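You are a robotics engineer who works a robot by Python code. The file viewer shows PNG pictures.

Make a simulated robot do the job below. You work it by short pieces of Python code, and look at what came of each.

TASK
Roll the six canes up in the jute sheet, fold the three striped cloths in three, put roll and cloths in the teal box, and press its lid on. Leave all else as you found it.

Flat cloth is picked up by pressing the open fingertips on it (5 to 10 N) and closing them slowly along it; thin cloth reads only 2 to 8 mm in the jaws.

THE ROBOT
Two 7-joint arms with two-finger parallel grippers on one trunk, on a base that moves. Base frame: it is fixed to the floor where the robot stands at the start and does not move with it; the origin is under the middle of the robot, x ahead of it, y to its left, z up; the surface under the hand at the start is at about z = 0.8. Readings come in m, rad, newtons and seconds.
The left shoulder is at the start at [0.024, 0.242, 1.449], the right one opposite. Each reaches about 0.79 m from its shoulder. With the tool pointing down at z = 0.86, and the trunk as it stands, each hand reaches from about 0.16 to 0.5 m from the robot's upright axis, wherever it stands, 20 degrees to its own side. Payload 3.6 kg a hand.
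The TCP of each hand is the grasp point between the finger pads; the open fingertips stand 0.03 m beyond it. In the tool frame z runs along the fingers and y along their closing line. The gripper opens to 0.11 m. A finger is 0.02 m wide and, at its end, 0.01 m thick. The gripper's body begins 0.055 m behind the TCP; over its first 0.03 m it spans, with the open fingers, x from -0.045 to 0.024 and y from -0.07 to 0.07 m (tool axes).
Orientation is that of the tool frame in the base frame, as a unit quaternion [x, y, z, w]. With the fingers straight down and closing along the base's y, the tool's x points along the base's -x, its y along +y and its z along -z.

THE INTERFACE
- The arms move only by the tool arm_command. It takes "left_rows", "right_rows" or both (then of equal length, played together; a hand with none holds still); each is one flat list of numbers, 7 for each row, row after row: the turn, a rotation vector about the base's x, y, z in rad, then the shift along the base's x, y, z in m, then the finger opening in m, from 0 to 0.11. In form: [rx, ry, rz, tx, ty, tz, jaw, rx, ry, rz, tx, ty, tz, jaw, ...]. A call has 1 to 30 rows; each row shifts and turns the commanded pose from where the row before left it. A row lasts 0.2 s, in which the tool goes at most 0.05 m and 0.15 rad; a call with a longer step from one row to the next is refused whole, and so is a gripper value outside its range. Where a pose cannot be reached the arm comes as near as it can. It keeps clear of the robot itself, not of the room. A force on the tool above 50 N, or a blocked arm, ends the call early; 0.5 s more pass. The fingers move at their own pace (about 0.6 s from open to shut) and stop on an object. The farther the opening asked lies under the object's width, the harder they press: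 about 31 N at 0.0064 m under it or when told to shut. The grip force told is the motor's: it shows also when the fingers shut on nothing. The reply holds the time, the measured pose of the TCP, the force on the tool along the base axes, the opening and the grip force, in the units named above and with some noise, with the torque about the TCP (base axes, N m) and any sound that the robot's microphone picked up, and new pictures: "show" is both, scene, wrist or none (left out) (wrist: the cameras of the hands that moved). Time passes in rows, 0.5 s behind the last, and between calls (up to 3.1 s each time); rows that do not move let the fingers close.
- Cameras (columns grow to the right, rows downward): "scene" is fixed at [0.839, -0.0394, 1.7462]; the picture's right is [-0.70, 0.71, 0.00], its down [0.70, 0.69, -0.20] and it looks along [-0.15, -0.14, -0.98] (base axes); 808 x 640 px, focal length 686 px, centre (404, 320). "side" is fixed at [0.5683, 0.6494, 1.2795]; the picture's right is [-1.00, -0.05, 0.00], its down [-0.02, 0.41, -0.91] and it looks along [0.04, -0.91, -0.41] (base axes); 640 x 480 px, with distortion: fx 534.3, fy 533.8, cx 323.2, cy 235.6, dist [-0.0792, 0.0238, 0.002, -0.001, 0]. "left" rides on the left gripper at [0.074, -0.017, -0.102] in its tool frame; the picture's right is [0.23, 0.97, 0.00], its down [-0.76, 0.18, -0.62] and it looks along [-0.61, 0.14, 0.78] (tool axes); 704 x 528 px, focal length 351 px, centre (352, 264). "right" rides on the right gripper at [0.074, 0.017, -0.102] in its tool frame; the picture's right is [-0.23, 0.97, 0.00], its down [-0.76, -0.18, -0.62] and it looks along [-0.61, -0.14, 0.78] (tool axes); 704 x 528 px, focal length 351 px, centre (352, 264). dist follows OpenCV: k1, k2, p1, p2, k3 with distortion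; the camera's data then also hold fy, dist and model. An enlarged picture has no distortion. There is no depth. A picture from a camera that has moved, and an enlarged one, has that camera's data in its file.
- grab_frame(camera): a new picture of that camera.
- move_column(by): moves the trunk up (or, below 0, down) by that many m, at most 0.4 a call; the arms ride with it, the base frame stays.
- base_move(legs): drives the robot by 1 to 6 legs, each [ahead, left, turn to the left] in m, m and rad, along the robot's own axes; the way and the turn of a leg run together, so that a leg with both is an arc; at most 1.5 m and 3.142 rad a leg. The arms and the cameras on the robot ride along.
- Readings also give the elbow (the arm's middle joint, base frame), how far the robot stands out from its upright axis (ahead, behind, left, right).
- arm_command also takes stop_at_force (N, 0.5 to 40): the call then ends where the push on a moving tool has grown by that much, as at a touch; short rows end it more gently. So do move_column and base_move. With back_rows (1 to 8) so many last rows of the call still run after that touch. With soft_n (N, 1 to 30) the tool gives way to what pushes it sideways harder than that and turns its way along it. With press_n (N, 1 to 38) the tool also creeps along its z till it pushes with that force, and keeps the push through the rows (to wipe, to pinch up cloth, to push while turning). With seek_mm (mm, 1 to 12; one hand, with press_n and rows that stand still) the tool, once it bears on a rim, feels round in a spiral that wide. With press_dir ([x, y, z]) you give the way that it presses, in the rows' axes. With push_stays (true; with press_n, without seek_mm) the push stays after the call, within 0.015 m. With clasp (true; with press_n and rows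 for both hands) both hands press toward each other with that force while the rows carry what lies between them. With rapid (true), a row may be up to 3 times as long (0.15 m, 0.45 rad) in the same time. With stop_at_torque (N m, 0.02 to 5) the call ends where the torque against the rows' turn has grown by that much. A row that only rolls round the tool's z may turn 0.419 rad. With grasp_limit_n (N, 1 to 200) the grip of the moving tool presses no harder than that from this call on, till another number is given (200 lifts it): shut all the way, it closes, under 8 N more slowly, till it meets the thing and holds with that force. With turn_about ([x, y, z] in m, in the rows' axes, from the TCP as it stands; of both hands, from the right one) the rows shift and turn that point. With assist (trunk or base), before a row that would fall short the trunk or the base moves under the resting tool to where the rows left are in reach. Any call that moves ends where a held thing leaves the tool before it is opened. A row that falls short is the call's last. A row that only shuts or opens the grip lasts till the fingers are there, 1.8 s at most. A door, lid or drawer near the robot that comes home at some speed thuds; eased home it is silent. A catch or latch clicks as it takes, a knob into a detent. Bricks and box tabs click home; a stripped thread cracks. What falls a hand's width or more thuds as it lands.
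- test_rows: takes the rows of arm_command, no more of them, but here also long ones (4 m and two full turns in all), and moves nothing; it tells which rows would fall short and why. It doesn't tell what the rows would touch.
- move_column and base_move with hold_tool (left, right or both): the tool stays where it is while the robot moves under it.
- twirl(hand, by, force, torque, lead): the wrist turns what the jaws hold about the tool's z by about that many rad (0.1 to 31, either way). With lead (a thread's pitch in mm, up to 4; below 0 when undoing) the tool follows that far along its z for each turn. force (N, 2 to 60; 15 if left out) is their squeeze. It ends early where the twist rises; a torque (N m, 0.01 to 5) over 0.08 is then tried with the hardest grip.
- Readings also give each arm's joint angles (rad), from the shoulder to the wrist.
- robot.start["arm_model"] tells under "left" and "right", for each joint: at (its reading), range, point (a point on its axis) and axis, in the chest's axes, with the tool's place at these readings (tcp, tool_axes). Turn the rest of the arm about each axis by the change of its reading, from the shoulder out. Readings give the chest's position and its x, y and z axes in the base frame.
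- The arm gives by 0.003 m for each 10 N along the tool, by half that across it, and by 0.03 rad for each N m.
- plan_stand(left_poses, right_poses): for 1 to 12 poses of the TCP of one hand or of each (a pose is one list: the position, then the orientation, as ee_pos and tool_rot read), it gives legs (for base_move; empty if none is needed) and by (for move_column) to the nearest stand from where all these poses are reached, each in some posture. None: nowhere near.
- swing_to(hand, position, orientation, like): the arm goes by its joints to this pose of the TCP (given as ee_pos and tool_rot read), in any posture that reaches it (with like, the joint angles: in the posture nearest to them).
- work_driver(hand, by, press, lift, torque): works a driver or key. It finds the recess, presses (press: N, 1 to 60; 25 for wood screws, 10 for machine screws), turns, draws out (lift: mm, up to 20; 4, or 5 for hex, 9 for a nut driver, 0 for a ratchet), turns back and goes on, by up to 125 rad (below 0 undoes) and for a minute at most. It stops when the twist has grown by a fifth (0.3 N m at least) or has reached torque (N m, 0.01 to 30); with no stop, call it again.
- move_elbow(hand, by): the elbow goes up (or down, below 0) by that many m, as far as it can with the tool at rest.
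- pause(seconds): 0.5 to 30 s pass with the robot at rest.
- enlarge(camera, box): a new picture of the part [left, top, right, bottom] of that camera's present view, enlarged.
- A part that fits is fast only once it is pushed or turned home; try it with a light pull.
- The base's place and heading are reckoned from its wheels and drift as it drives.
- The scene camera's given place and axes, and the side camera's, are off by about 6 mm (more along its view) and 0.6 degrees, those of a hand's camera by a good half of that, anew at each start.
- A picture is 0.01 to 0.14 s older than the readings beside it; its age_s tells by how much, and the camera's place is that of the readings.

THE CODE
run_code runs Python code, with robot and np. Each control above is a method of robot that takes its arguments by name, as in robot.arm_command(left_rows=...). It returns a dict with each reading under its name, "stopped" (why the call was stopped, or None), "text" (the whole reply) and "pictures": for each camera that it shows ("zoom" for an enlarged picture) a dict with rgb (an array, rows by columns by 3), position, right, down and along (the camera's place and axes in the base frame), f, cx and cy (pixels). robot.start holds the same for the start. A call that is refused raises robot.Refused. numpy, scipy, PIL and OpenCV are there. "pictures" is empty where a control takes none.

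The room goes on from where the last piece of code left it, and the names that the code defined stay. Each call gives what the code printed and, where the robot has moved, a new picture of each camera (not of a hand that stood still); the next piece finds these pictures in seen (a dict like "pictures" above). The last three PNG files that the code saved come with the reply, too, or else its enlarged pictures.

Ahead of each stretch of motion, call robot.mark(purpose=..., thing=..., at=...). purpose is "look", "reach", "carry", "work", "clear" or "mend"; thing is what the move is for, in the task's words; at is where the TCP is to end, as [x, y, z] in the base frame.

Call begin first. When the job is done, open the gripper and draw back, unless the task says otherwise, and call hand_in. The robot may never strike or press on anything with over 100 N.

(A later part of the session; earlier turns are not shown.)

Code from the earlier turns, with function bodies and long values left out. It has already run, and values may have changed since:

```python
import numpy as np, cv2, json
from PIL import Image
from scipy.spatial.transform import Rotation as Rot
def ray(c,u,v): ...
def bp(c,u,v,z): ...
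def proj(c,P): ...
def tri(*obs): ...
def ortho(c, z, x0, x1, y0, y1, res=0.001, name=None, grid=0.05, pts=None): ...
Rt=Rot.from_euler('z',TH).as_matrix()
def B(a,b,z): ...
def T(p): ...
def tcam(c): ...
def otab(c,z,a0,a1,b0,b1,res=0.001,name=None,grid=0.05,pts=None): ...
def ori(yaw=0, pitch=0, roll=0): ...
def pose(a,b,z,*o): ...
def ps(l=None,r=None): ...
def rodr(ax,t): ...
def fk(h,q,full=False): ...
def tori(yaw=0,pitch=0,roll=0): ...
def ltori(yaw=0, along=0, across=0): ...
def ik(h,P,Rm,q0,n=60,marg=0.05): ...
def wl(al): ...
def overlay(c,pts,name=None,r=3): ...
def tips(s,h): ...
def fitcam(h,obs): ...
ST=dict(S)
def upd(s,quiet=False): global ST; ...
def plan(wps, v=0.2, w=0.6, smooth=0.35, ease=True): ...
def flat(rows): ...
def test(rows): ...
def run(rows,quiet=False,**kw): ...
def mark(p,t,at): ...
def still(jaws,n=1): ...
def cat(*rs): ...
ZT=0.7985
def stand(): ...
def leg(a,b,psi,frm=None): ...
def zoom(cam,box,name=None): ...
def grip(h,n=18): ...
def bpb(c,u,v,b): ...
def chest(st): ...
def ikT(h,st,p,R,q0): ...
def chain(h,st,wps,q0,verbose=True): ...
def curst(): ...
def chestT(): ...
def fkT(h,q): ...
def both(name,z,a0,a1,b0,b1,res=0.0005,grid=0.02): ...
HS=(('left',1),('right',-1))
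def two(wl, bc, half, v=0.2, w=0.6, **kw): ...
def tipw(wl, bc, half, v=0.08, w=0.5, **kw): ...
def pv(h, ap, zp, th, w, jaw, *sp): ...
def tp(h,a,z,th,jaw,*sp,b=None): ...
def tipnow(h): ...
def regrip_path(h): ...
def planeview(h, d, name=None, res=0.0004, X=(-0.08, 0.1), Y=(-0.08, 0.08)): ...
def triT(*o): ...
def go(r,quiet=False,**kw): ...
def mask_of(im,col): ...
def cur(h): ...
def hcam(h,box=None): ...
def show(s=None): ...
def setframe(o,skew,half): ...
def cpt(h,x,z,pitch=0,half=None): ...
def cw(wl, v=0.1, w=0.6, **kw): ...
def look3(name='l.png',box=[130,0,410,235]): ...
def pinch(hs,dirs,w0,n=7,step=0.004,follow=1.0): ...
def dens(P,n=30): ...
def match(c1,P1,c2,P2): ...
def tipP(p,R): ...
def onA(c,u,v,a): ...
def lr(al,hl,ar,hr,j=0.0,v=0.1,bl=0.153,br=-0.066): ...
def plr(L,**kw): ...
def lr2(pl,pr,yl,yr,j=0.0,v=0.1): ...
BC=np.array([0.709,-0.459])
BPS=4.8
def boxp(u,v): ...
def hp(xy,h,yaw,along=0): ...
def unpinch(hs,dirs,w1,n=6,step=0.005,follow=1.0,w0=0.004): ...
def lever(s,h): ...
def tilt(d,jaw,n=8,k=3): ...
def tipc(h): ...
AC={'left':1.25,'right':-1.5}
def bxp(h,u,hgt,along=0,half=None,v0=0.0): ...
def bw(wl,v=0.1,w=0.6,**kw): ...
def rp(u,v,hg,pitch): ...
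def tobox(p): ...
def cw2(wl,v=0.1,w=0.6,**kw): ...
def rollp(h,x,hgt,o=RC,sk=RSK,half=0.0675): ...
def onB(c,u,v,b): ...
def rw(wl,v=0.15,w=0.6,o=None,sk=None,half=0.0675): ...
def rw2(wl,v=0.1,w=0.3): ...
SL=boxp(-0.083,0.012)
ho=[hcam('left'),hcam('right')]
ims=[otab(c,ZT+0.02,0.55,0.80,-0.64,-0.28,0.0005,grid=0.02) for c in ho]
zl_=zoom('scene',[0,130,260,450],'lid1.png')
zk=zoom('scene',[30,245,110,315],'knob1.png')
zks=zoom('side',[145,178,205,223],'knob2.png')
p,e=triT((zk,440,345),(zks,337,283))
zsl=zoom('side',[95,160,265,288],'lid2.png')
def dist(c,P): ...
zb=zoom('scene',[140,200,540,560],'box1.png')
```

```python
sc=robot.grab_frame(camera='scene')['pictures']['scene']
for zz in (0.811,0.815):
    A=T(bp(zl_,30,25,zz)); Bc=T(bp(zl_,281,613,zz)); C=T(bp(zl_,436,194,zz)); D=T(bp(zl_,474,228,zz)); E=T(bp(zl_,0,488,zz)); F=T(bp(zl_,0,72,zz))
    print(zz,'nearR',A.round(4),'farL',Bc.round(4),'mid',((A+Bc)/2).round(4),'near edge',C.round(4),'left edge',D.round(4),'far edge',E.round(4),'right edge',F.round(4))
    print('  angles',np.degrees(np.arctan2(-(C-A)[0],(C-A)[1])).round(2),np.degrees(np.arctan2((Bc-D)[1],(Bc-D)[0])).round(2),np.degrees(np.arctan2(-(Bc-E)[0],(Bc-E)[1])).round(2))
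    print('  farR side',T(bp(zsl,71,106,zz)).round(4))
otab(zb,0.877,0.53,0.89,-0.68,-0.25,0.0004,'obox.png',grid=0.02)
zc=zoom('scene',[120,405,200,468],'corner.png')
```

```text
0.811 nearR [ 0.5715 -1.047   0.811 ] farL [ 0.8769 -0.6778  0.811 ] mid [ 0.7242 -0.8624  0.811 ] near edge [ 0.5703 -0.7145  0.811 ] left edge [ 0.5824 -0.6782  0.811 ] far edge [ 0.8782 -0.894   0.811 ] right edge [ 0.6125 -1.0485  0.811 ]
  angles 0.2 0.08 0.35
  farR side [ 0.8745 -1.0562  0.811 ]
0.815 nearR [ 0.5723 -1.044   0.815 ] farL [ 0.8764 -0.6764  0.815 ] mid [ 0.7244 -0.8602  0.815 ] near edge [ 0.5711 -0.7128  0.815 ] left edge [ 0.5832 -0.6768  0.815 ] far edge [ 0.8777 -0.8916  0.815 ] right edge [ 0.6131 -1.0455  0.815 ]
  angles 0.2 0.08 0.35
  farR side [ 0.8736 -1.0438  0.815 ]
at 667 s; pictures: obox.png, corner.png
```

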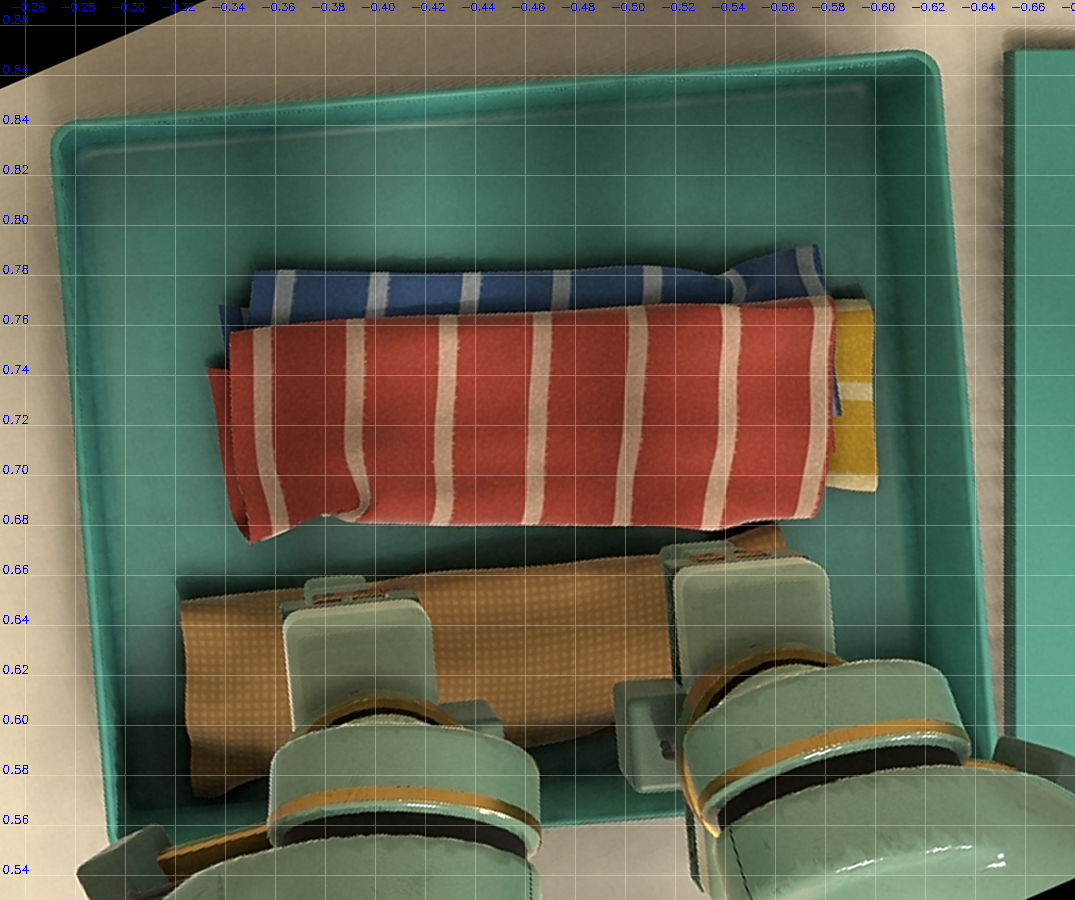

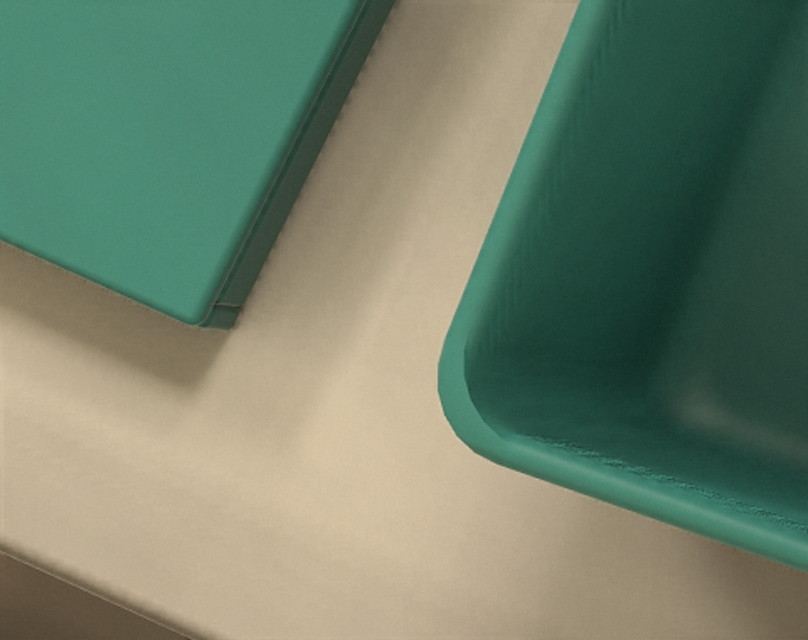

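```python
import cv2
from scipy.ndimage import map_coordinates, gaussian_filter1d
def tealness(rgb):
    f=rgb.astype(float)+1; return (f[...,1]-f[...,0])/(f[...,1]+f[...,0])
def edgepts(c,ctr,psi,hu,hv,z,side,ts,rng=0.008,mode='teal'):
    # outward scan across one side of a rectangle; returns offsets of the teal->other step
    cs,sn=np.cos(np.radians(psi)),np.sin(np.radians(psi)); U=np.array([cs,sn]); V=np.array([-sn,cs])
    n,t,hh={'far':(U,V,hu),'near':(-U,V,hu),'left':(V,U,hv),'right':(-V,U,hv)}[side]
    img=tealness(c['rgb']) if mode=='teal' else c['rgb'].astype(float).mean(-1); ct=tcam(c); ds=np.arange(-rng,rng,0.0001); out=[]
    for tt in ts:
        P=np.array([np.r_[ctr+n*(hh+d)+t*(tt+k),z] for k in np.linspace(-0.003,0.003,7) for d in ds]); uv=proj(ct,P)
        if uv.min()<1 or uv[:,0].max()>img.shape[1]-2 or uv[:,1].max()>img.shape[0]-2: continue
        v=map_coordinates(img,[uv[:,1],uv[:,0]],order=1).reshape(7,-1).mean(0); g=-gaussian_filter1d(v,4,order=1); i=g.argmax()
        out.append((tt,hh+ds[i],g[i]))
    return np.array(out)
def fitside(E):
    m=E[:,2]>0.5*np.median(E[:,2])
    for _ in range(3):
        k=np.polyfit(E[m,0],E[m,1],1); r=E[:,1]-np.polyval(k,E[:,0]); m=np.abs(r)<max(0.0004,2*np.median(np.abs(r)))
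    return k[1].round(4),np.degrees(k[0]).round(2),int(m.sum()),len(m)
zb=zoom('scene',[140,210,540,560])
for sd,ts in [('far',np.linspace(-0.15,0.15,16)),('left',np.linspace(-0.09,0.13,12)),('right',np.linspace(-0.09,0.13,12)),('near',np.linspace(-0.05,0.0,6))]:
    print('box',sd,fitside(edgepts(zb,BC,BPS,0.148,0.178,0.877,sd,ts)))
LC=np.array([0.7243,-0.8602])
for sd,ts in [('far',np.linspace(-0.02,0.17,12)),('left',np.linspace(-0.12,0.14,12)),('right',np.linspace(-0.145,-0.115,5)),('near',np.linspace(-0.17,0.12,14))]:
    print('lid',sd,fitside(edgepts(zl_,LC,0.2,0.153,0.184,0.815,sd,ts,rng=0.006)))
for st in [(0.044,-0.42,0,1.112),(0.044,-0.44,0,1.112),(0.044,-0.44,5,1.112),(0.044,-0.46,5,1.112)]:
  for pitch in (0,8):
    print(st,pitch)
    h='right'; R=tori(0,pitch); R2=Rot.from_euler('z',4.6,degrees=True)*R
    wp=[('mid',np.array([0.62,-0.70,0.97]),tori(45,pitch)),('above',np.array([0.7235,-0.8605,0.90]),R),('grasp',np.array([0.7235,-0.8605,0.847]),R),('up',np.array([0.715,-0.8605,0.95]),R),('over',np.array([0.709,-0.459,0.95]),R2),('on',np.array([0.709,-0.459,0.91]),R2)]
    chain(h,st,wp,ST[h+'_joint angles'])
```

```text
box far (np.float64(0.1478), np.float64(-0.02), 16, 16)
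box left (np.float64(0.1783), np.float64(-0.02), 12, 12)
box right (np.float64(0.1792), np.float64(-0.08), 12, 12)
box near (np.float64(0.1501), np.float64(0.02), 6, 6)
lid far (np.float64(0.1539), np.float64(0.13), 12, 12)
lid left (np.float64(0.1845), np.float64(0.88), 10, 12)
lid right (np.float64(0.1852), np.float64(0.38), 3, 3)
lid near (np.float64(0.1531), np.float64(-0.15), 14, 14)
(0.044, -0.42, 0, 1.112) 0
mid 0.0 [ 1.95  0.79 -1.65  1.49  2.33 -1.97  0.56] [ 0.38 -0.86  1.14]
above 0.0097 [ 1.77  0.47 -1.67  0.3   2.24 -1.82  0.4 ] [ 0.43 -0.78  1.1 ]
grasp 0.0129 [ 1.71  0.47 -1.87  0.3   2.36 -1.66  0.32] [ 0.43 -0.78  1.08]
up 0.0033 [ 1.9   0.47 -1.96  0.3   2.54 -1.9   0.42] [ 0.43 -0.78  1.13]
over 0.0001 [ 1.91 -0.2  -1.98  0.33  2.62 -1.88  1.02] [ 0.44 -0.57  1.13]
on 0.0 [ 1.85 -0.19 -2.01  0.36  2.57 -1.78  0.98] [ 0.45 -0.58  1.11]
(0.044, -0.42, 0, 1.112) 8
mid 0.0 [ 1.92  0.86 -1.6   1.63  2.15 -1.86  0.58] [ 0.37 -0.88  1.14]
above 0.0 [ 1.75  0.65 -1.57  0.63  2.08 -1.67  0.49] [ 0.41 -0.83  1.1 ]
grasp 0.0002 [ 1.66  0.61 -1.57  0.56  2.04 -1.55  0.4 ] [ 0.41 -0.82  1.07]
up 0.0 [ 1.84  0.7  -1.57  0.73  2.13 -1.79  0.59] [ 0.4  -0.84  1.12]
over 0.0 [ 1.88  0.02 -1.66  0.79  2.16 -1.76  1.24] [ 0.45 -0.64  1.13]
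on 0.0 [ 1.81  0.03 -1.68  0.8   2.09 -1.68  1.21] [ 0.46 -0.64  1.11]
(0.044, -0.44, 0, 1.112) 0
mid 0.0 [ 1.95  0.75 -1.66  1.5   2.33 -1.96  0.6 ] [ 0.39 -0.87  1.15]
above 0.0044 [ 1.77  0.44 -1.67  0.3   2.24 -1.84  0.44] [ 0.44 -0.79  1.1 ]
grasp 0.0077 [ 1.7   0.44 -1.77  0.3   2.29 -1.69  0.37] [ 0.44 -0.79  1.08]
up 0.0 [ 1.89  0.49 -1.78  0.4   2.38 -1.93  0.53] [ 0.43 -0.8   1.13]
over 0.0057 [ 1.88 -0.24 -1.83  0.3   2.48 -1.91  1.06] [ 0.44 -0.58  1.13]
on 0.005 [ 1.83 -0.24 -1.96  0.3   2.53 -1.79  1.  ] [ 0.44 -0.58  1.11]
(0.044, -0.44, 0, 1.112) 8
mid 0.0 [ 1.92  0.82 -1.61  1.64  2.16 -1.86  0.62] [ 0.38 -0.89  1.14]
above 0.0 [ 1.76  0.66 -1.59  0.72  2.08 -1.67  0.57] [ 0.41 -0.85  1.1 ]
grasp 0.0001 [ 1.66  0.63 -1.59  0.67  2.03 -1.54  0.49] [ 0.41 -0.84  1.07]
up 0.0 [ 1.85  0.71 -1.59  0.81  2.13 -1.79  0.66] [ 0.4  -0.86  1.12]
over 0.0 [ 1.88 -0.05 -1.66  0.7   2.16 -1.77  1.22] [ 0.45 -0.64  1.13]
on 0.0 [ 1.81 -0.05 -1.69  0.71  2.1  -1.68  1.2 ] [ 0.45 -0.64  1.11]
(0.044, -0.44, 5, 1.112) 0
mid 0.0 [ 1.97  0.91 -1.67  1.6   2.33 -1.97  0.64] [ 0.39 -0.88  1.14]
above 0.0 [ 1.79  0.7  -1.68  0.6   2.23 -1.83  0.56] [ 0.44 -0.83  1.1 ]
grasp 0.0002 [ 1.69  0.66 -1.68  0.53  2.19 -1.7   0.47] [ 0.44 -0.82  1.08]
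up 0.0 [ 1.89  0.75 -1.68  0.71  2.29 -1.95  0.67] [ 0.43 -0.84  1.13]
over 0.0 [ 1.9   0.03 -1.73  0.67  2.37 -1.89  1.24] [ 0.47 -0.63  1.14]
on 0.0 [ 1.83  0.04 -1.75  0.68  2.3  -1.8   1.21] [ 0.47 -0.63  1.12]
(0.044, -0.44, 5, 1.112) 8
mid 0.0 [ 1.94  0.98 -1.62  1.73  2.16 -1.87  0.66] [ 0.38 -0.9   1.14]
above 0.0001 [ 1.77  0.86 -1.61  0.9   2.07 -1.65  0.63] [ 0.41 -0.87  1.1 ]
grasp 0.0001 [ 1.67  0.84 -1.61  0.86  2.02 -1.52  0.56] [ 0.41 -0.86  1.08]
up 0.0 [ 1.87  0.9  -1.61  0.97  2.13 -1.78  0.72] [ 0.4  -0.88  1.12]
over 0.0 [ 1.9   0.15 -1.69  0.95  2.16 -1.75  1.34] [ 0.48 -0.66  1.14]
on 0.0 [ 1.83  0.15 -1.71  0.95  2.09 -1.67  1.32] [ 0.48 -0.66  1.12]
(0.044, -0.46, 5, 1.112) 0
mid 0.0 [ 1.98  0.87 -1.68  1.61  2.33 -1.96  0.68] [ 0.4  -0.89  1.15]
above 0.0 [ 1.8   0.71 -1.69  0.69  2.23 -1.82  0.63] [ 0.43 -0.85  1.11]
grasp 0.0001 [ 1.7   0.68 -1.69  0.63  2.19 -1.69  0.55] [ 0.44 -0.84  1.08]
up 0.0 [ 1.9   0.76 -1.7   0.78  2.29 -1.94  0.74] [ 0.43 -0.86  1.13]
over 0.0001 [ 1.89 -0.06 -1.73  0.55  2.38 -1.91  1.22] [ 0.47 -0.62  1.13]
on 0.0 [ 1.83 -0.05 -1.76  0.56  2.32 -1.82  1.18] [ 0.47 -0.62  1.11]
(0.044, -0.46, 5, 1.112) 8
mid 0.0 [ 1.95  0.93 -1.63  1.74  2.16 -1.86  0.7 ] [ 0.39 -0.91  1.14]
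above 0.0001 [ 1.78  0.85 -1.63  0.96  2.07 -1.65  0.69] [ 0.41 -0.89  1.1 ]
grasp 0.0001 [ 1.67  0.83 -1.63  0.92  2.01 -1.51  0.63] [ 0.41 -0.88  1.08]
up 0.0 [ 1.88  0.89 -1.63  1.03  2.13 -1.78  0.78] [ 0.4  -0.9   1.13]
over 0.0 [ 1.9   0.08 -1.69  0.87  2.17 -1.75  1.34] [ 0.47 -0.66  1.14]
on 0.0 [ 1.83  0.09 -1.71  0.88  2.09 -1.67  1.31] [ 0.48 -0.66  1.12]
at 667 s; pictures: 875_zoom.png
```

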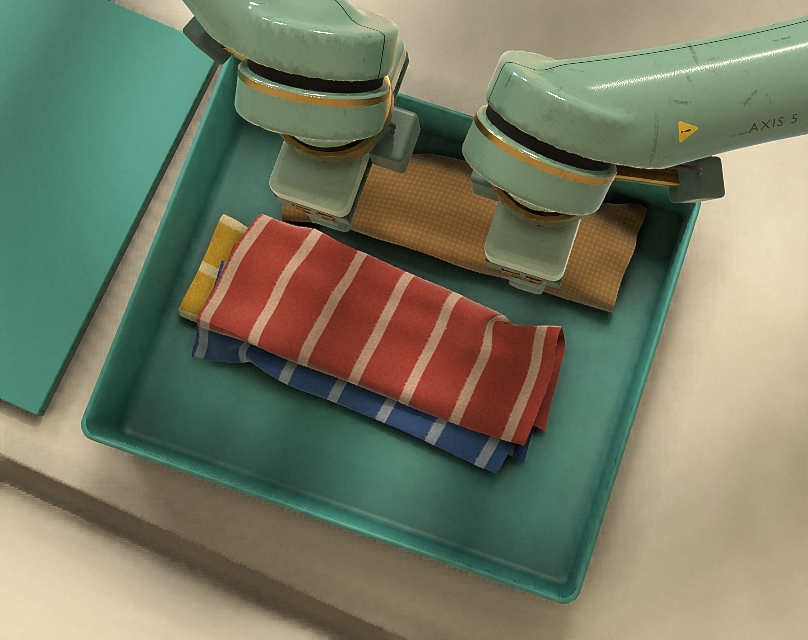

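```python
BC2=boxp(-0.0011,-0.0005); BPS2=4.8; print(BC2)
KN=np.array([0.7235,-0.8605])
def RR(yaw,pitch=0,roll=0): return Rot.from_euler('z',yaw,degrees=True)*Rot.from_euler('y',-pitch,degrees=True)*Rot.from_euler('x',AC['right']+roll,degrees=True)*tori(90,0)
mark('reach','lid',[KN[0],KN[1],0.847])
s=upd(robot.base_move(legs=[leg(0.043,-0.455,5.0)])); print(stand())
RL=cur('left')[1]
W={'left':[tipP((0.56,-0.25,0.15),RL)+(0.078,),tipP((0.47,-0.13,0.16),RL)+(0.078,),tipP((0.43,-0.08,0.16),RL)+(0.078,)],
   'right':[tipP((0.66,-0.62,0.125),RR(3))+(0.07,),tipP((0.705,-0.81,0.11),RR(0.2))+(0.065,),tipP((KN[0],KN[1],0.075),RR(0.2))+(0.065,)]}
s=go(plan(W,v=0.2))
hr=hcam('right'); zsk=zoom('side',[135,140,225,225],'knob2.png')
sc=zoom('scene',[0,130,260,450])
Image.fromarray(otab(hr,0.844,0.66,0.79,-0.93,-0.79,0.00025,grid=0.01)).save('oknob.png')
```

```text
[ 0.7079457  -0.45959029]
t 668.1 stopped: None
  left tip [ 0.6189 -0.306   0.909 ] z [ 0.01  0.03 -1.  ] yaw -85.0 w 0.0777 g 0.1 F [-0.2  0.2  0.4] q [ 1.72  0.31 -1.38  1.33  2.18 -2.15  0.17] el [ 0.41 -0.12  1.09]
  right tip [ 0.6308 -0.443   0.9082] z [ 0.   -0.03 -1.  ] yaw 94.7 w 0.078 g 0.1 F [-0.6  0.9  0.1] q [ 1.83  0.18 -1.55  1.21  2.25 -2.01  0.13] el [ 0.47 -0.7   1.12]
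   stops so far: 1
[ 0.04363182 -0.45158937  4.79769234]
t 671.2 stopped: None
  left tip [ 0.4296 -0.0815  0.9583] z [ 0.01  0.03 -1.  ] yaw -85.0 w 0.0777 g 0.0 F [-0.  -0.1  0.6] q [ 1.84  1.27 -1.37  2.16  2.48 -2.22  0.12] el [0.21 0.08 1.12]
  right tip [ 0.7231 -0.8619  0.874 ] z [ 0.   -0.02 -1.  ] yaw 90.5 w 0.064 g 0.1 F [-0.9  0.7  0.2] q [ 1.69  0.71 -1.32  0.68  2.01 -1.99 -0.88] el [ 0.43 -0.85  1.09]
   stops so far: 1
at 671 s; pictures: scene, right, left, side, knob2.png, oknob.png
```

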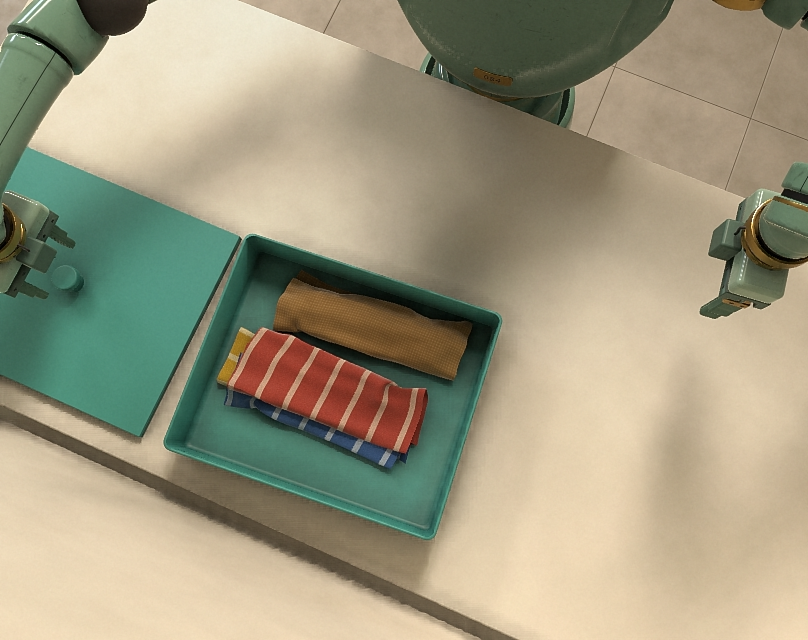

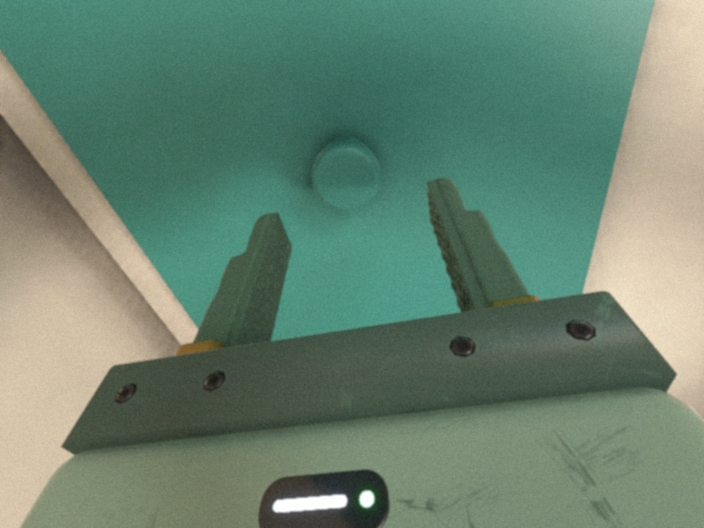

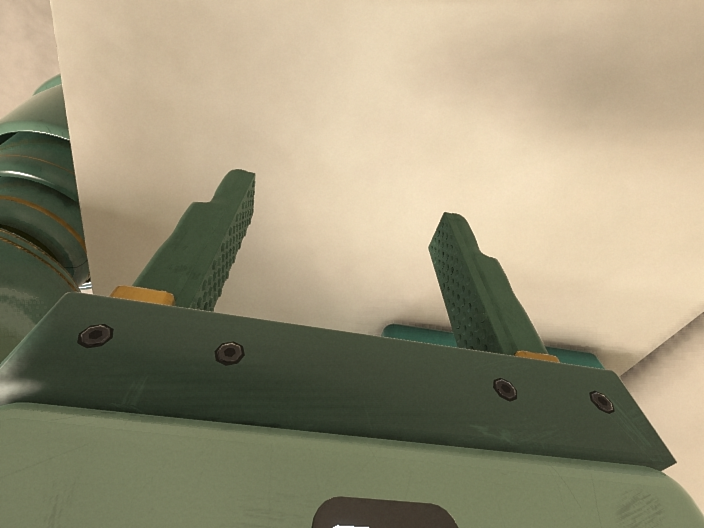

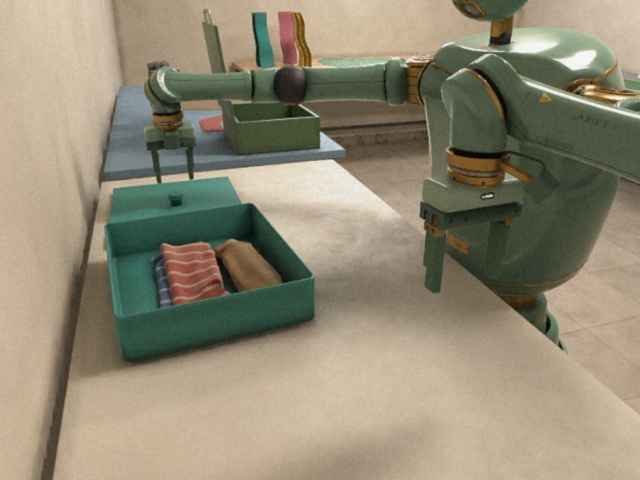

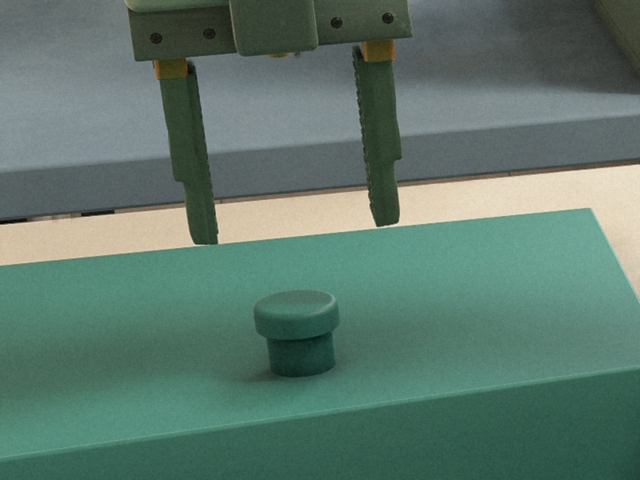

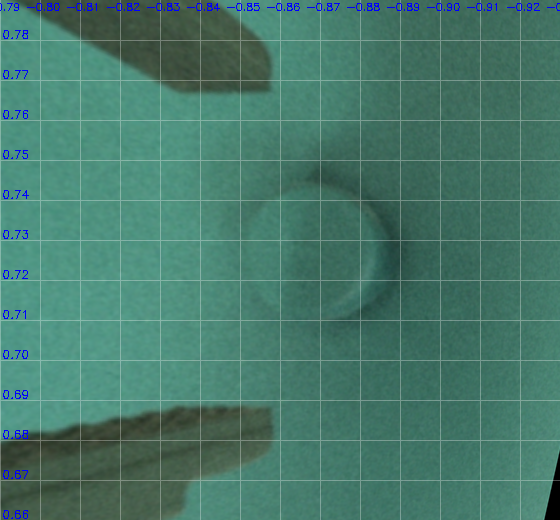

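```python
zk=zoom('scene',[10,215,110,315],'knob1.png')
zb=zoom('scene',[150,220,520,550],'box1.png')
zsb=zoom('side',[135,215,305,335],'box2.png')
```

```text
at 671 s; pictures: knob1.png, box1.png, box2.png
```

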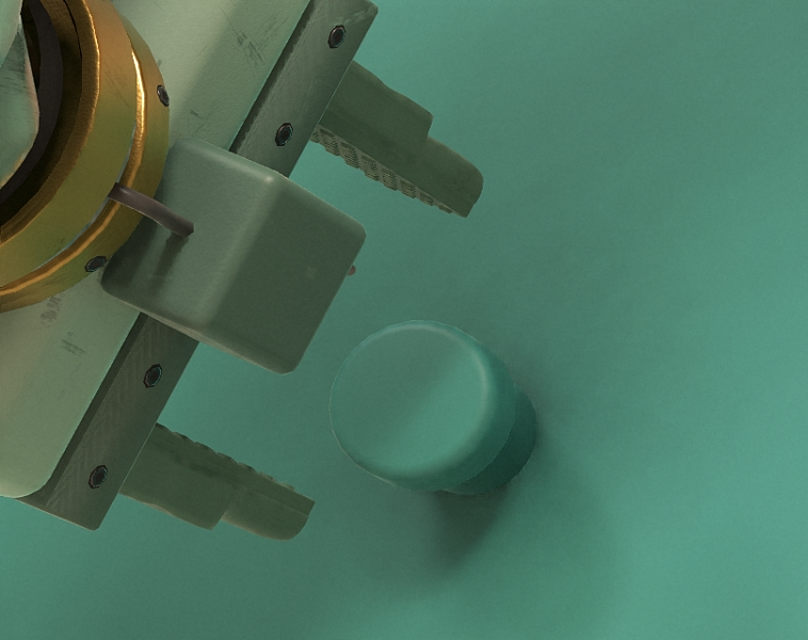

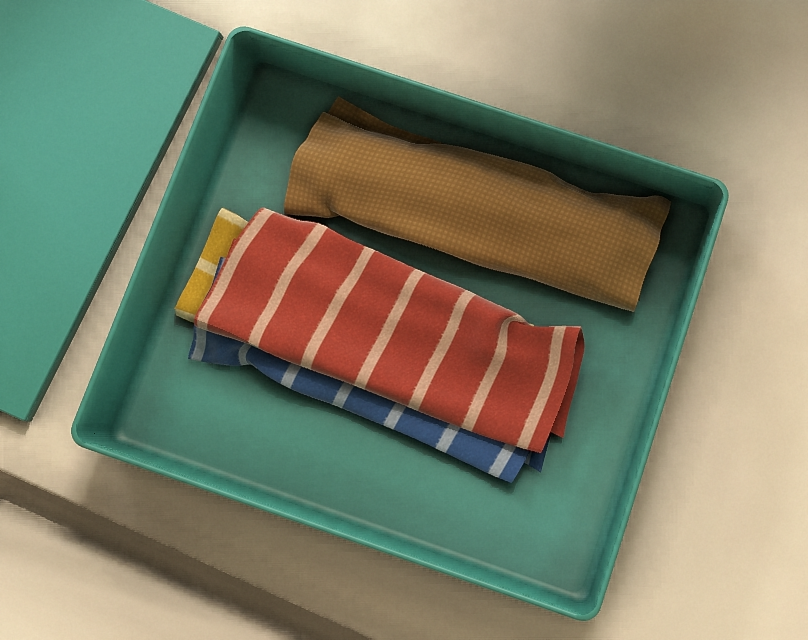

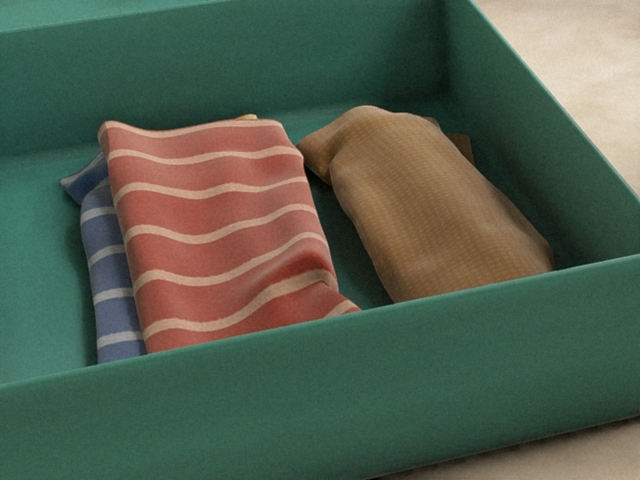

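```python
pf,e1=triT((zk,314,502),(zsk,215,244)); pn,e2=triT((zk,467,216),(zsk,379,227)); pk,e3=triT((zk,413,400),(zsk,296,303))
print(pf,e1,pn,e2,(pf+pn)/2,'knob',pk,e3,'told',tipc('right'))
# hand camera alone: knob from its apparent size and the lid's near and far edges
print(T(bp(hr,345,177,0.844)),T(bp(hr,345,177,0.838)))
for sd,ts in [('far',np.linspace(-0.02,0.1,8)),('near',np.linspace(-0.06,0.1,8))]:
    print('lid by hand cam',sd,fitside(edgepts(hr,LC,0.2,0.153,0.184,0.815,sd,ts,rng=0.014)))
```

```text
[ 0.752  -0.8492  0.8775] [0.0012, 0.0012] [ 0.6852 -0.8502  0.8775] [0.0022, 0.0022] [ 0.7186 -0.8497  0.8775] knob [ 0.7226 -0.8607  0.8437] [0.0021, 0.0021] told [ 0.72312172 -0.86186595  0.87400702]
[ 0.72747736 -0.86877805  0.844     ] [ 0.72820517 -0.86627443  0.838     ]
lid by hand cam far (np.float64(0.1522), np.float64(0.44), 8, 8)
lid by hand cam near (np.float64(0.1443), np.float64(-0.96), 6, 6)
at 671 s; pictures: none, as the robot has not moved
```

```python
G=np.array([0.7272,-0.8645])
s=go(plan({'right':[tipP((G[0],G[1],0.05),RR(0.2))+(0.058,0.08),tipP((G[0],G[1],0.022),RR(0.2))+(0.055,0.06)]}),quiet=True)
s=go(plan({'right':[tipP((G[0],G[1],0.008),RR(0.2))+(0.055,0.015)]}),stop_at_force=2.5)
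zk=zoom('scene',[10,215,110,315],'knob1.png'); zsk=zoom('side',[135,150,225,225],'knob2.png')
```

```text
t 674.5 stopped: stopped in row 6 (right hand): the force on the tool changed by as much as was asked; the commanded pose now lies on the row's line, as far along as the tool got
  left tip [ 0.4302 -0.0813  0.9591] z [ 0.01  0.03 -1.  ] yaw -85.0 w 0.0777 g 0.1 F [-0.3  0.   0.4] q [ 1.84  1.27 -1.37  2.15  2.48 -2.23  0.12] el [0.21 0.08 1.12]
  right tip [ 0.7284 -0.8635  0.8112] z [ 0.   -0.03 -1.  ] yaw 89.9 w 0.055 g 0.1 F [-0.8  0.7 -0.1] q [ 1.59  0.64 -1.3   0.54  1.9  -1.82 -1.02] el [ 0.43 -0.84  1.06]
   stops so far: 1 | stopped in row 6 (right hand): the force on the tool changed by as much as was asked; the commanded pose now lies on the row's line, as far along as the tool got
at 675 s; pictures: scene, right, side, knob1.png, knob2.png
```

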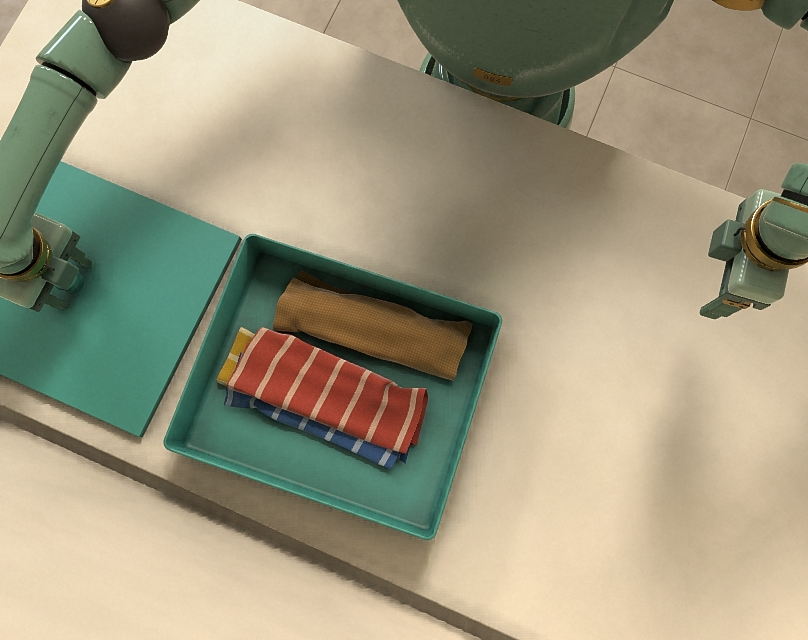

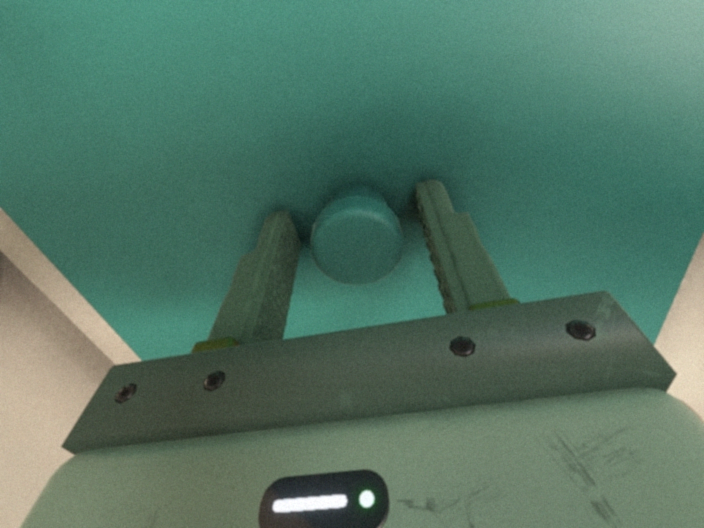

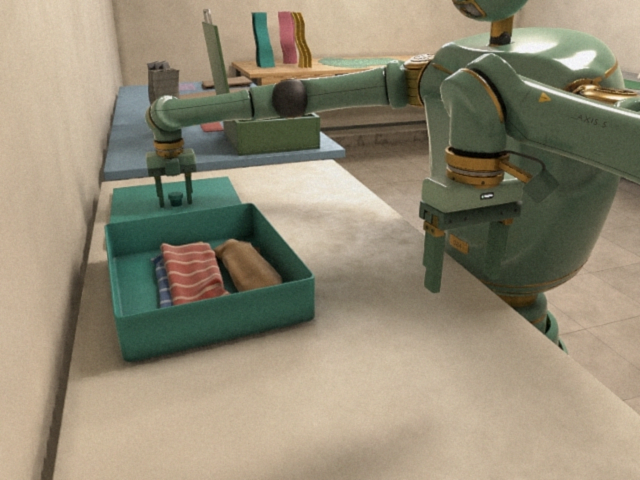

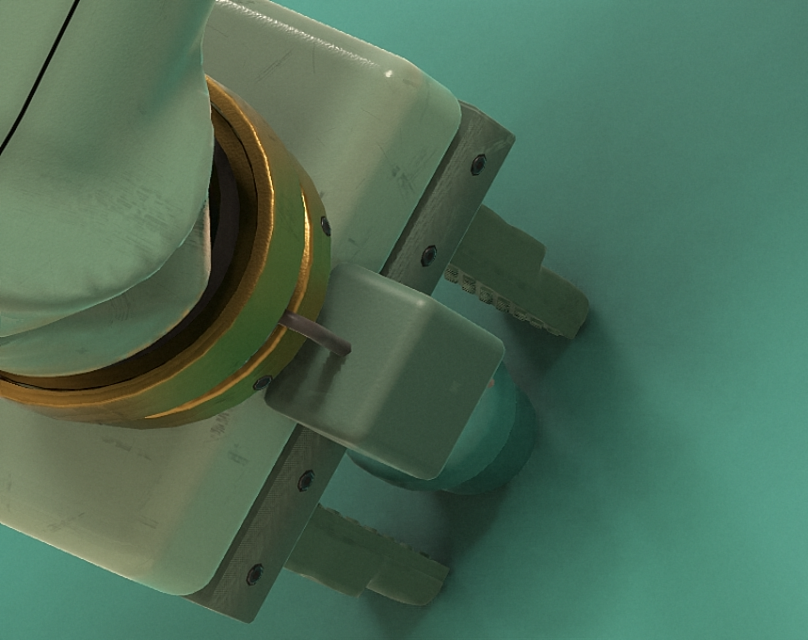

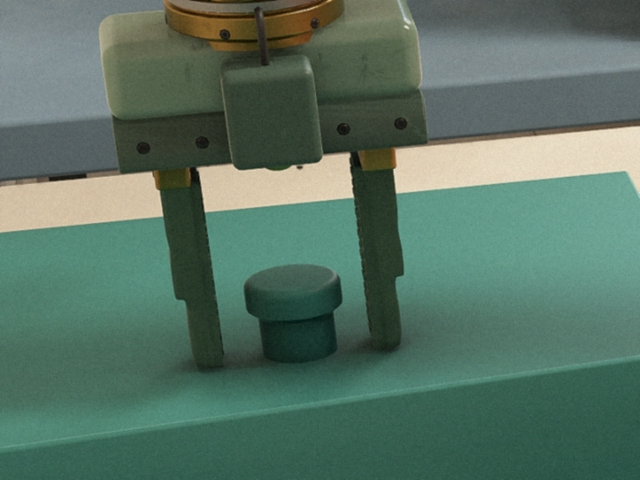

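```python
s=run({'right':np.array([[0,0,0,0,0,0,0.042],[0,0,0,0,0,0,0.0]])})
Z0=tipc('right')[2]; print(Z0)
mark('carry','lid',[BC2[0],BC2[1],0.92])
p0,R0_=cur('right')
s=go(plan({'right':[(p0+[0,0,0.02],R0_,0.0,0.04),(p0+[-0.004,0,0.105],R0_,0.0,0.09)]}))
zsl=zoom('side',[90,120,270,255],'lid2.png')
```

```text
t 675.8 stopped: None
  left tip [ 0.4301 -0.0813  0.9592] z [ 0.01  0.03 -1.  ] yaw -85.0 w 0.0777 g 0.1 F [-0.2  0.2  0. ] q [ 1.84  1.27 -1.37  2.15  2.48 -2.23  0.12] el [0.21 0.08 1.12]
  right tip [ 0.7276 -0.8628  0.8111] z [ 0.   -0.03 -1.  ] yaw 90.5 w 0.0351 g 31.5 F [-2.2  0.7  1.6] q [ 1.59  0.64 -1.3   0.56  1.9  -1.82 -1.02] el [ 0.43 -0.84  1.06]
   stops so far: 1
0.811113080117721
t 678.0 stopped: None
  left tip [ 0.4305 -0.0817  0.9591] z [ 0.01  0.03 -1.  ] yaw -85.0 w 0.0777 g 0.0 F [0.1 0.2 0.6] q [ 1.84  1.27 -1.37  2.15  2.48 -2.23  0.12] el [0.21 0.08 1.12]
  right tip [ 0.7242 -0.8639  0.9159] z [ 0.   -0.03 -1.  ] yaw 90.4 w 0.0351 g 31.1 F [-0.4  0.6 -4.2] q [ 1.75  0.7  -1.26  0.67  2.03 -2.13 -0.82] el [ 0.43 -0.85  1.11]
   stops so far: 1
at 678 s; pictures: scene, right, side, lid2.png
```

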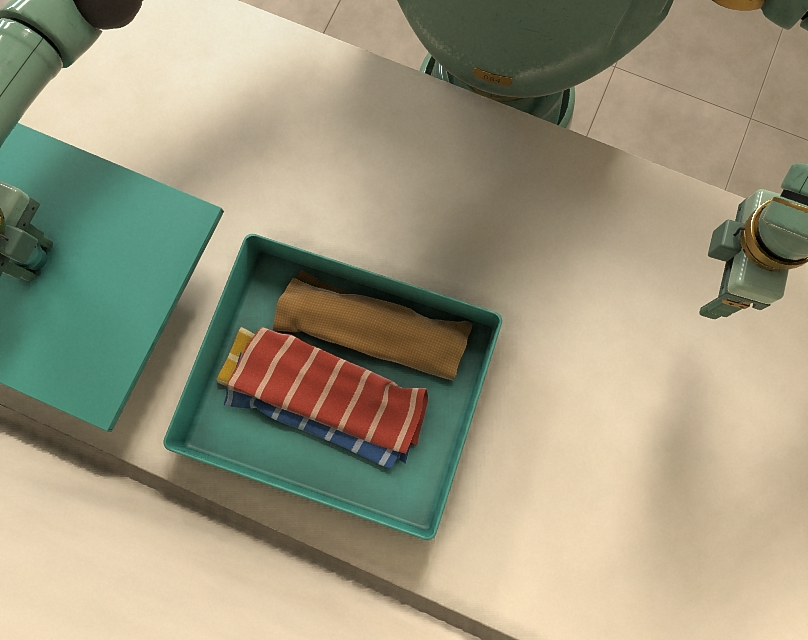

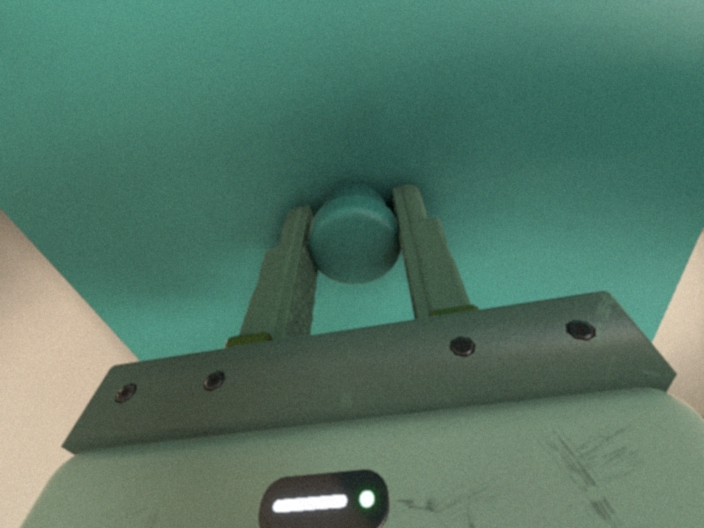

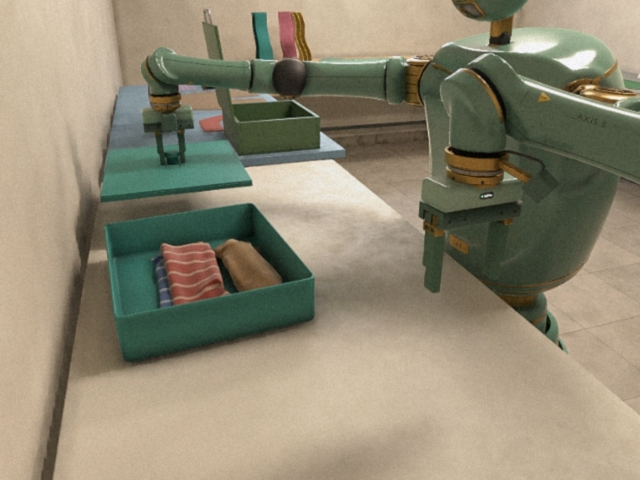

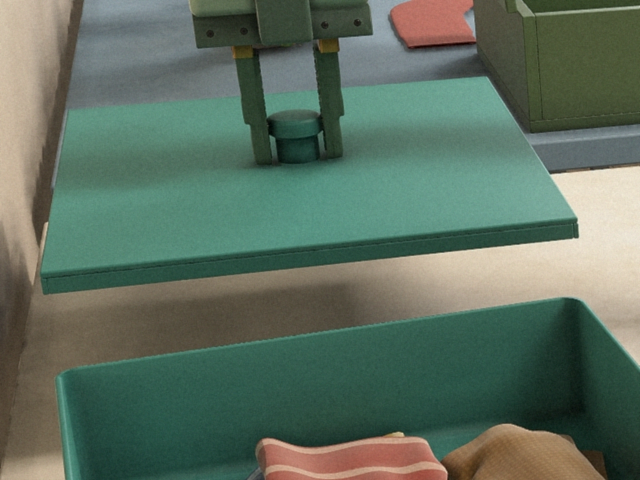

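```python
LT=BC2+[0.003,-0.0025]
def lidp(xy,ztip,dyaw,pitch=0,roll=0):
    R=Rot.from_euler('x',roll,degrees=True)*Rot.from_euler('y',pitch,degrees=True)*Rot.from_euler('z',dyaw,degrees=True)*R0_
    return np.r_[xy,ztip]-R.apply([0,0,0.03]),R
s=go(plan({'right':[lidp((0.714,-0.66),0.918,2.3)+(0.0,0.16),lidp(LT+[0,-0.03],0.914,4.5)+(0.0,0.14),lidp(LT,0.903,4.5)+(0.0,0.06)]},smooth=0.5))
zb=zoom('scene',[130,190,550,570],'box1.png'); zsl=zoom('side',[85,170,335,370],'lid2.png')
```

```text
t 682.3 stopped: None
  left tip [ 0.4306 -0.0813  0.9589] z [ 0.01  0.03 -1.  ] yaw -85.0 w 0.0777 g 0.0 F [0.3 0.1 0.2] q [ 1.84  1.27 -1.37  2.15  2.48 -2.23  0.12] el [0.21 0.08 1.12]
  right tip [ 0.7108 -0.461   0.9028] z [ 0.   -0.03 -1.  ] yaw 95.0 w 0.0351 g 31.2 F [-0.7  0.6 -4.2] q [ 1.78 -0.03 -1.38  0.59  2.07 -2.06 -0.27] el [ 0.46 -0.63  1.11]
   stops so far: 1
at 682 s; pictures: scene, right, side, box1.png, lid2.png
```

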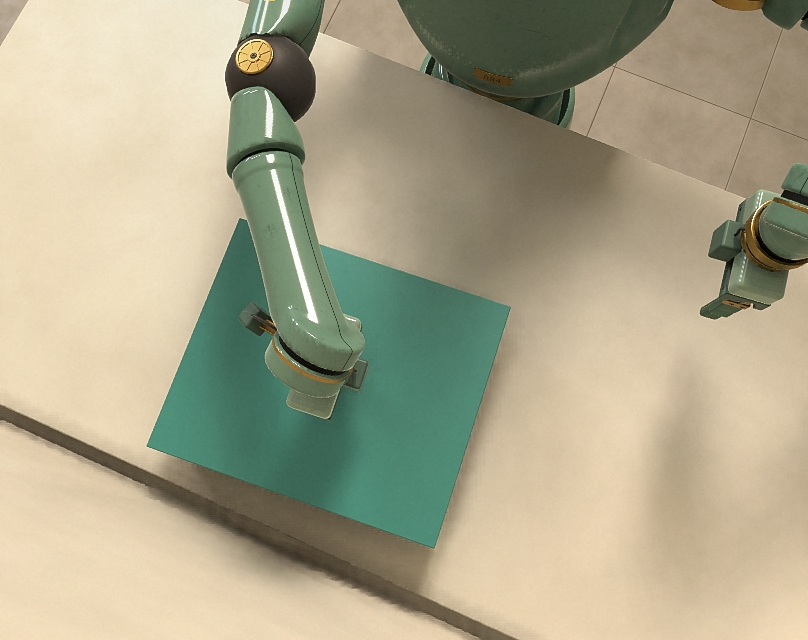

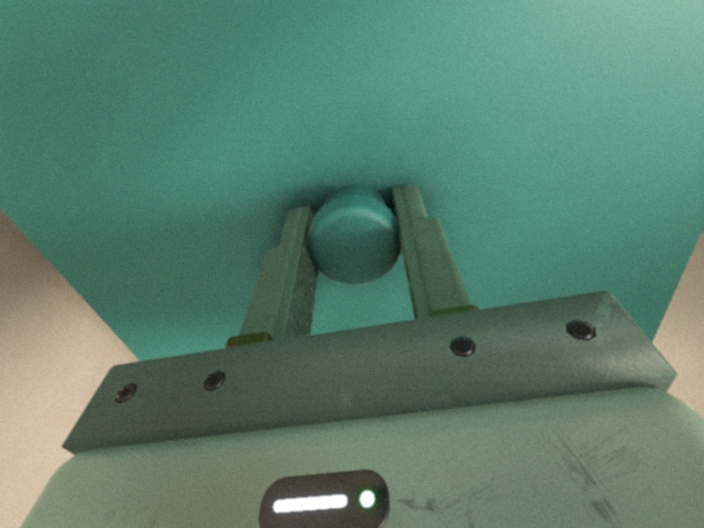

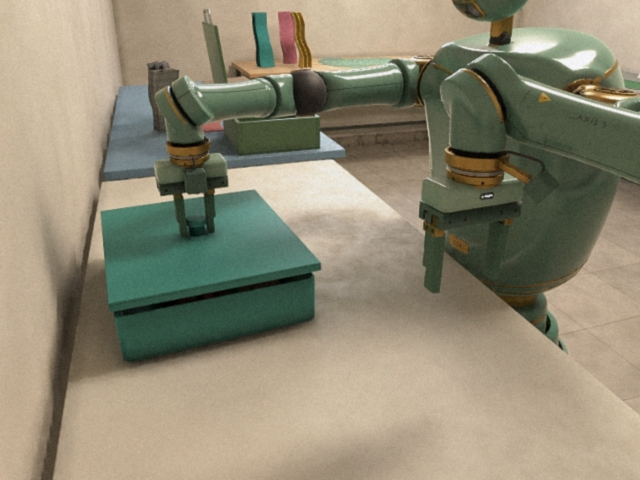

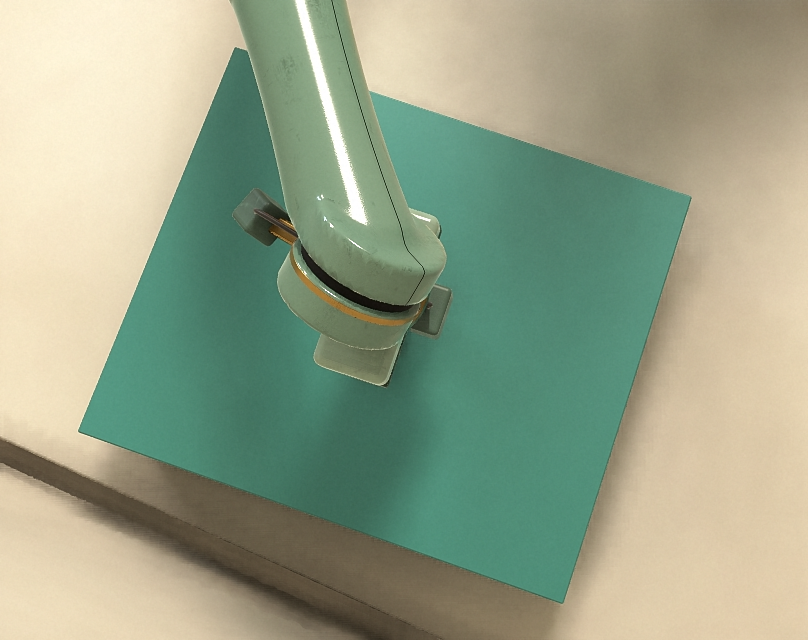

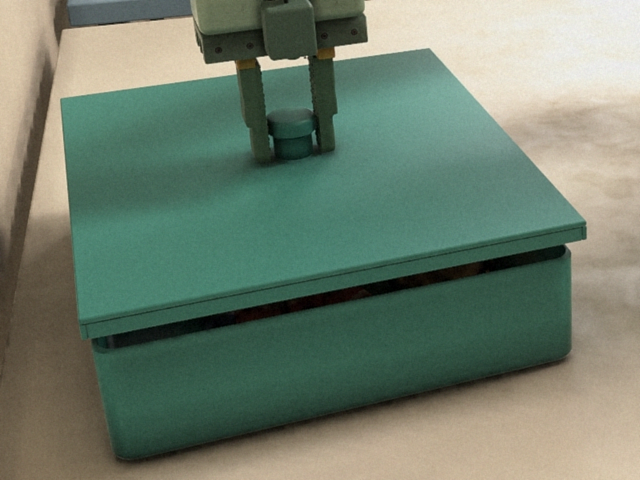

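```python
cor={'nearR':((235,47),(429,48)),'nearL':((691,198),(586,222)),'farL':((564,602),(79,324)),'farR':((79,431),(61,98))}
Ps={}
for k,(a,b) in cor.items():
    p,e=triT((zb,)+a,(zsl,)+b); Ps[k]=p; print(k,p,e)
print('centre',np.mean(list(Ps.values()),0),'box',BC2)
ZL=0.9065
res={}
for sd,ts in [('far',np.linspace(-0.16,0.16,16)),('left',np.linspace(-0.13,0.13,14)),('right',np.linspace(-0.13,0.13,14)),('near',np.linspace(-0.03,0.16,12))]:
    res[sd]=fitside(edgepts(zb,BC2,BPS2,0.1535,0.1848,ZL,sd,ts,rng=0.009)); print('lid',sd,res[sd])
print('du',(res['far'][0]-res['near'][0])/2,'dv',(res['left'][0]-res['right'][0])/2,'size',res['far'][0]+res['near'][0],res['left'][0]+res['right'][0])
c1=zoom('side',[100,290,140,320],'c1.png'); c2=zoom('side',[290,252,330,282],'c2.png')
```

```text
nearR [ 0.5666 -0.6565  0.9047] [0.0014, 0.0014]
nearL [ 0.5385 -0.2915  0.9038] [0.0012, 0.0012]
farL [ 0.8447 -0.2668  0.9017] [0.0013, 0.0013]
farR [ 0.8722 -0.6314  0.9047] [0.0006, 0.0006]
centre [ 0.7055   -0.46155   0.903725] box [ 0.7079457  -0.45959029]
lid far (np.float64(0.1514), np.float64(0.26), 16, 16)
lid left (np.float64(0.1805), np.float64(-0.25), 14, 14)
lid right (np.float64(0.1848), np.float64(0.2), 14, 14)
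lid near (np.float64(0.1548), np.float64(-0.18), 12, 12)
du -0.0016999999999999932 dv -0.002149999999999999 size 0.3062 0.36529999999999996
at 682 s; pictures: c1.png, c2.png
```

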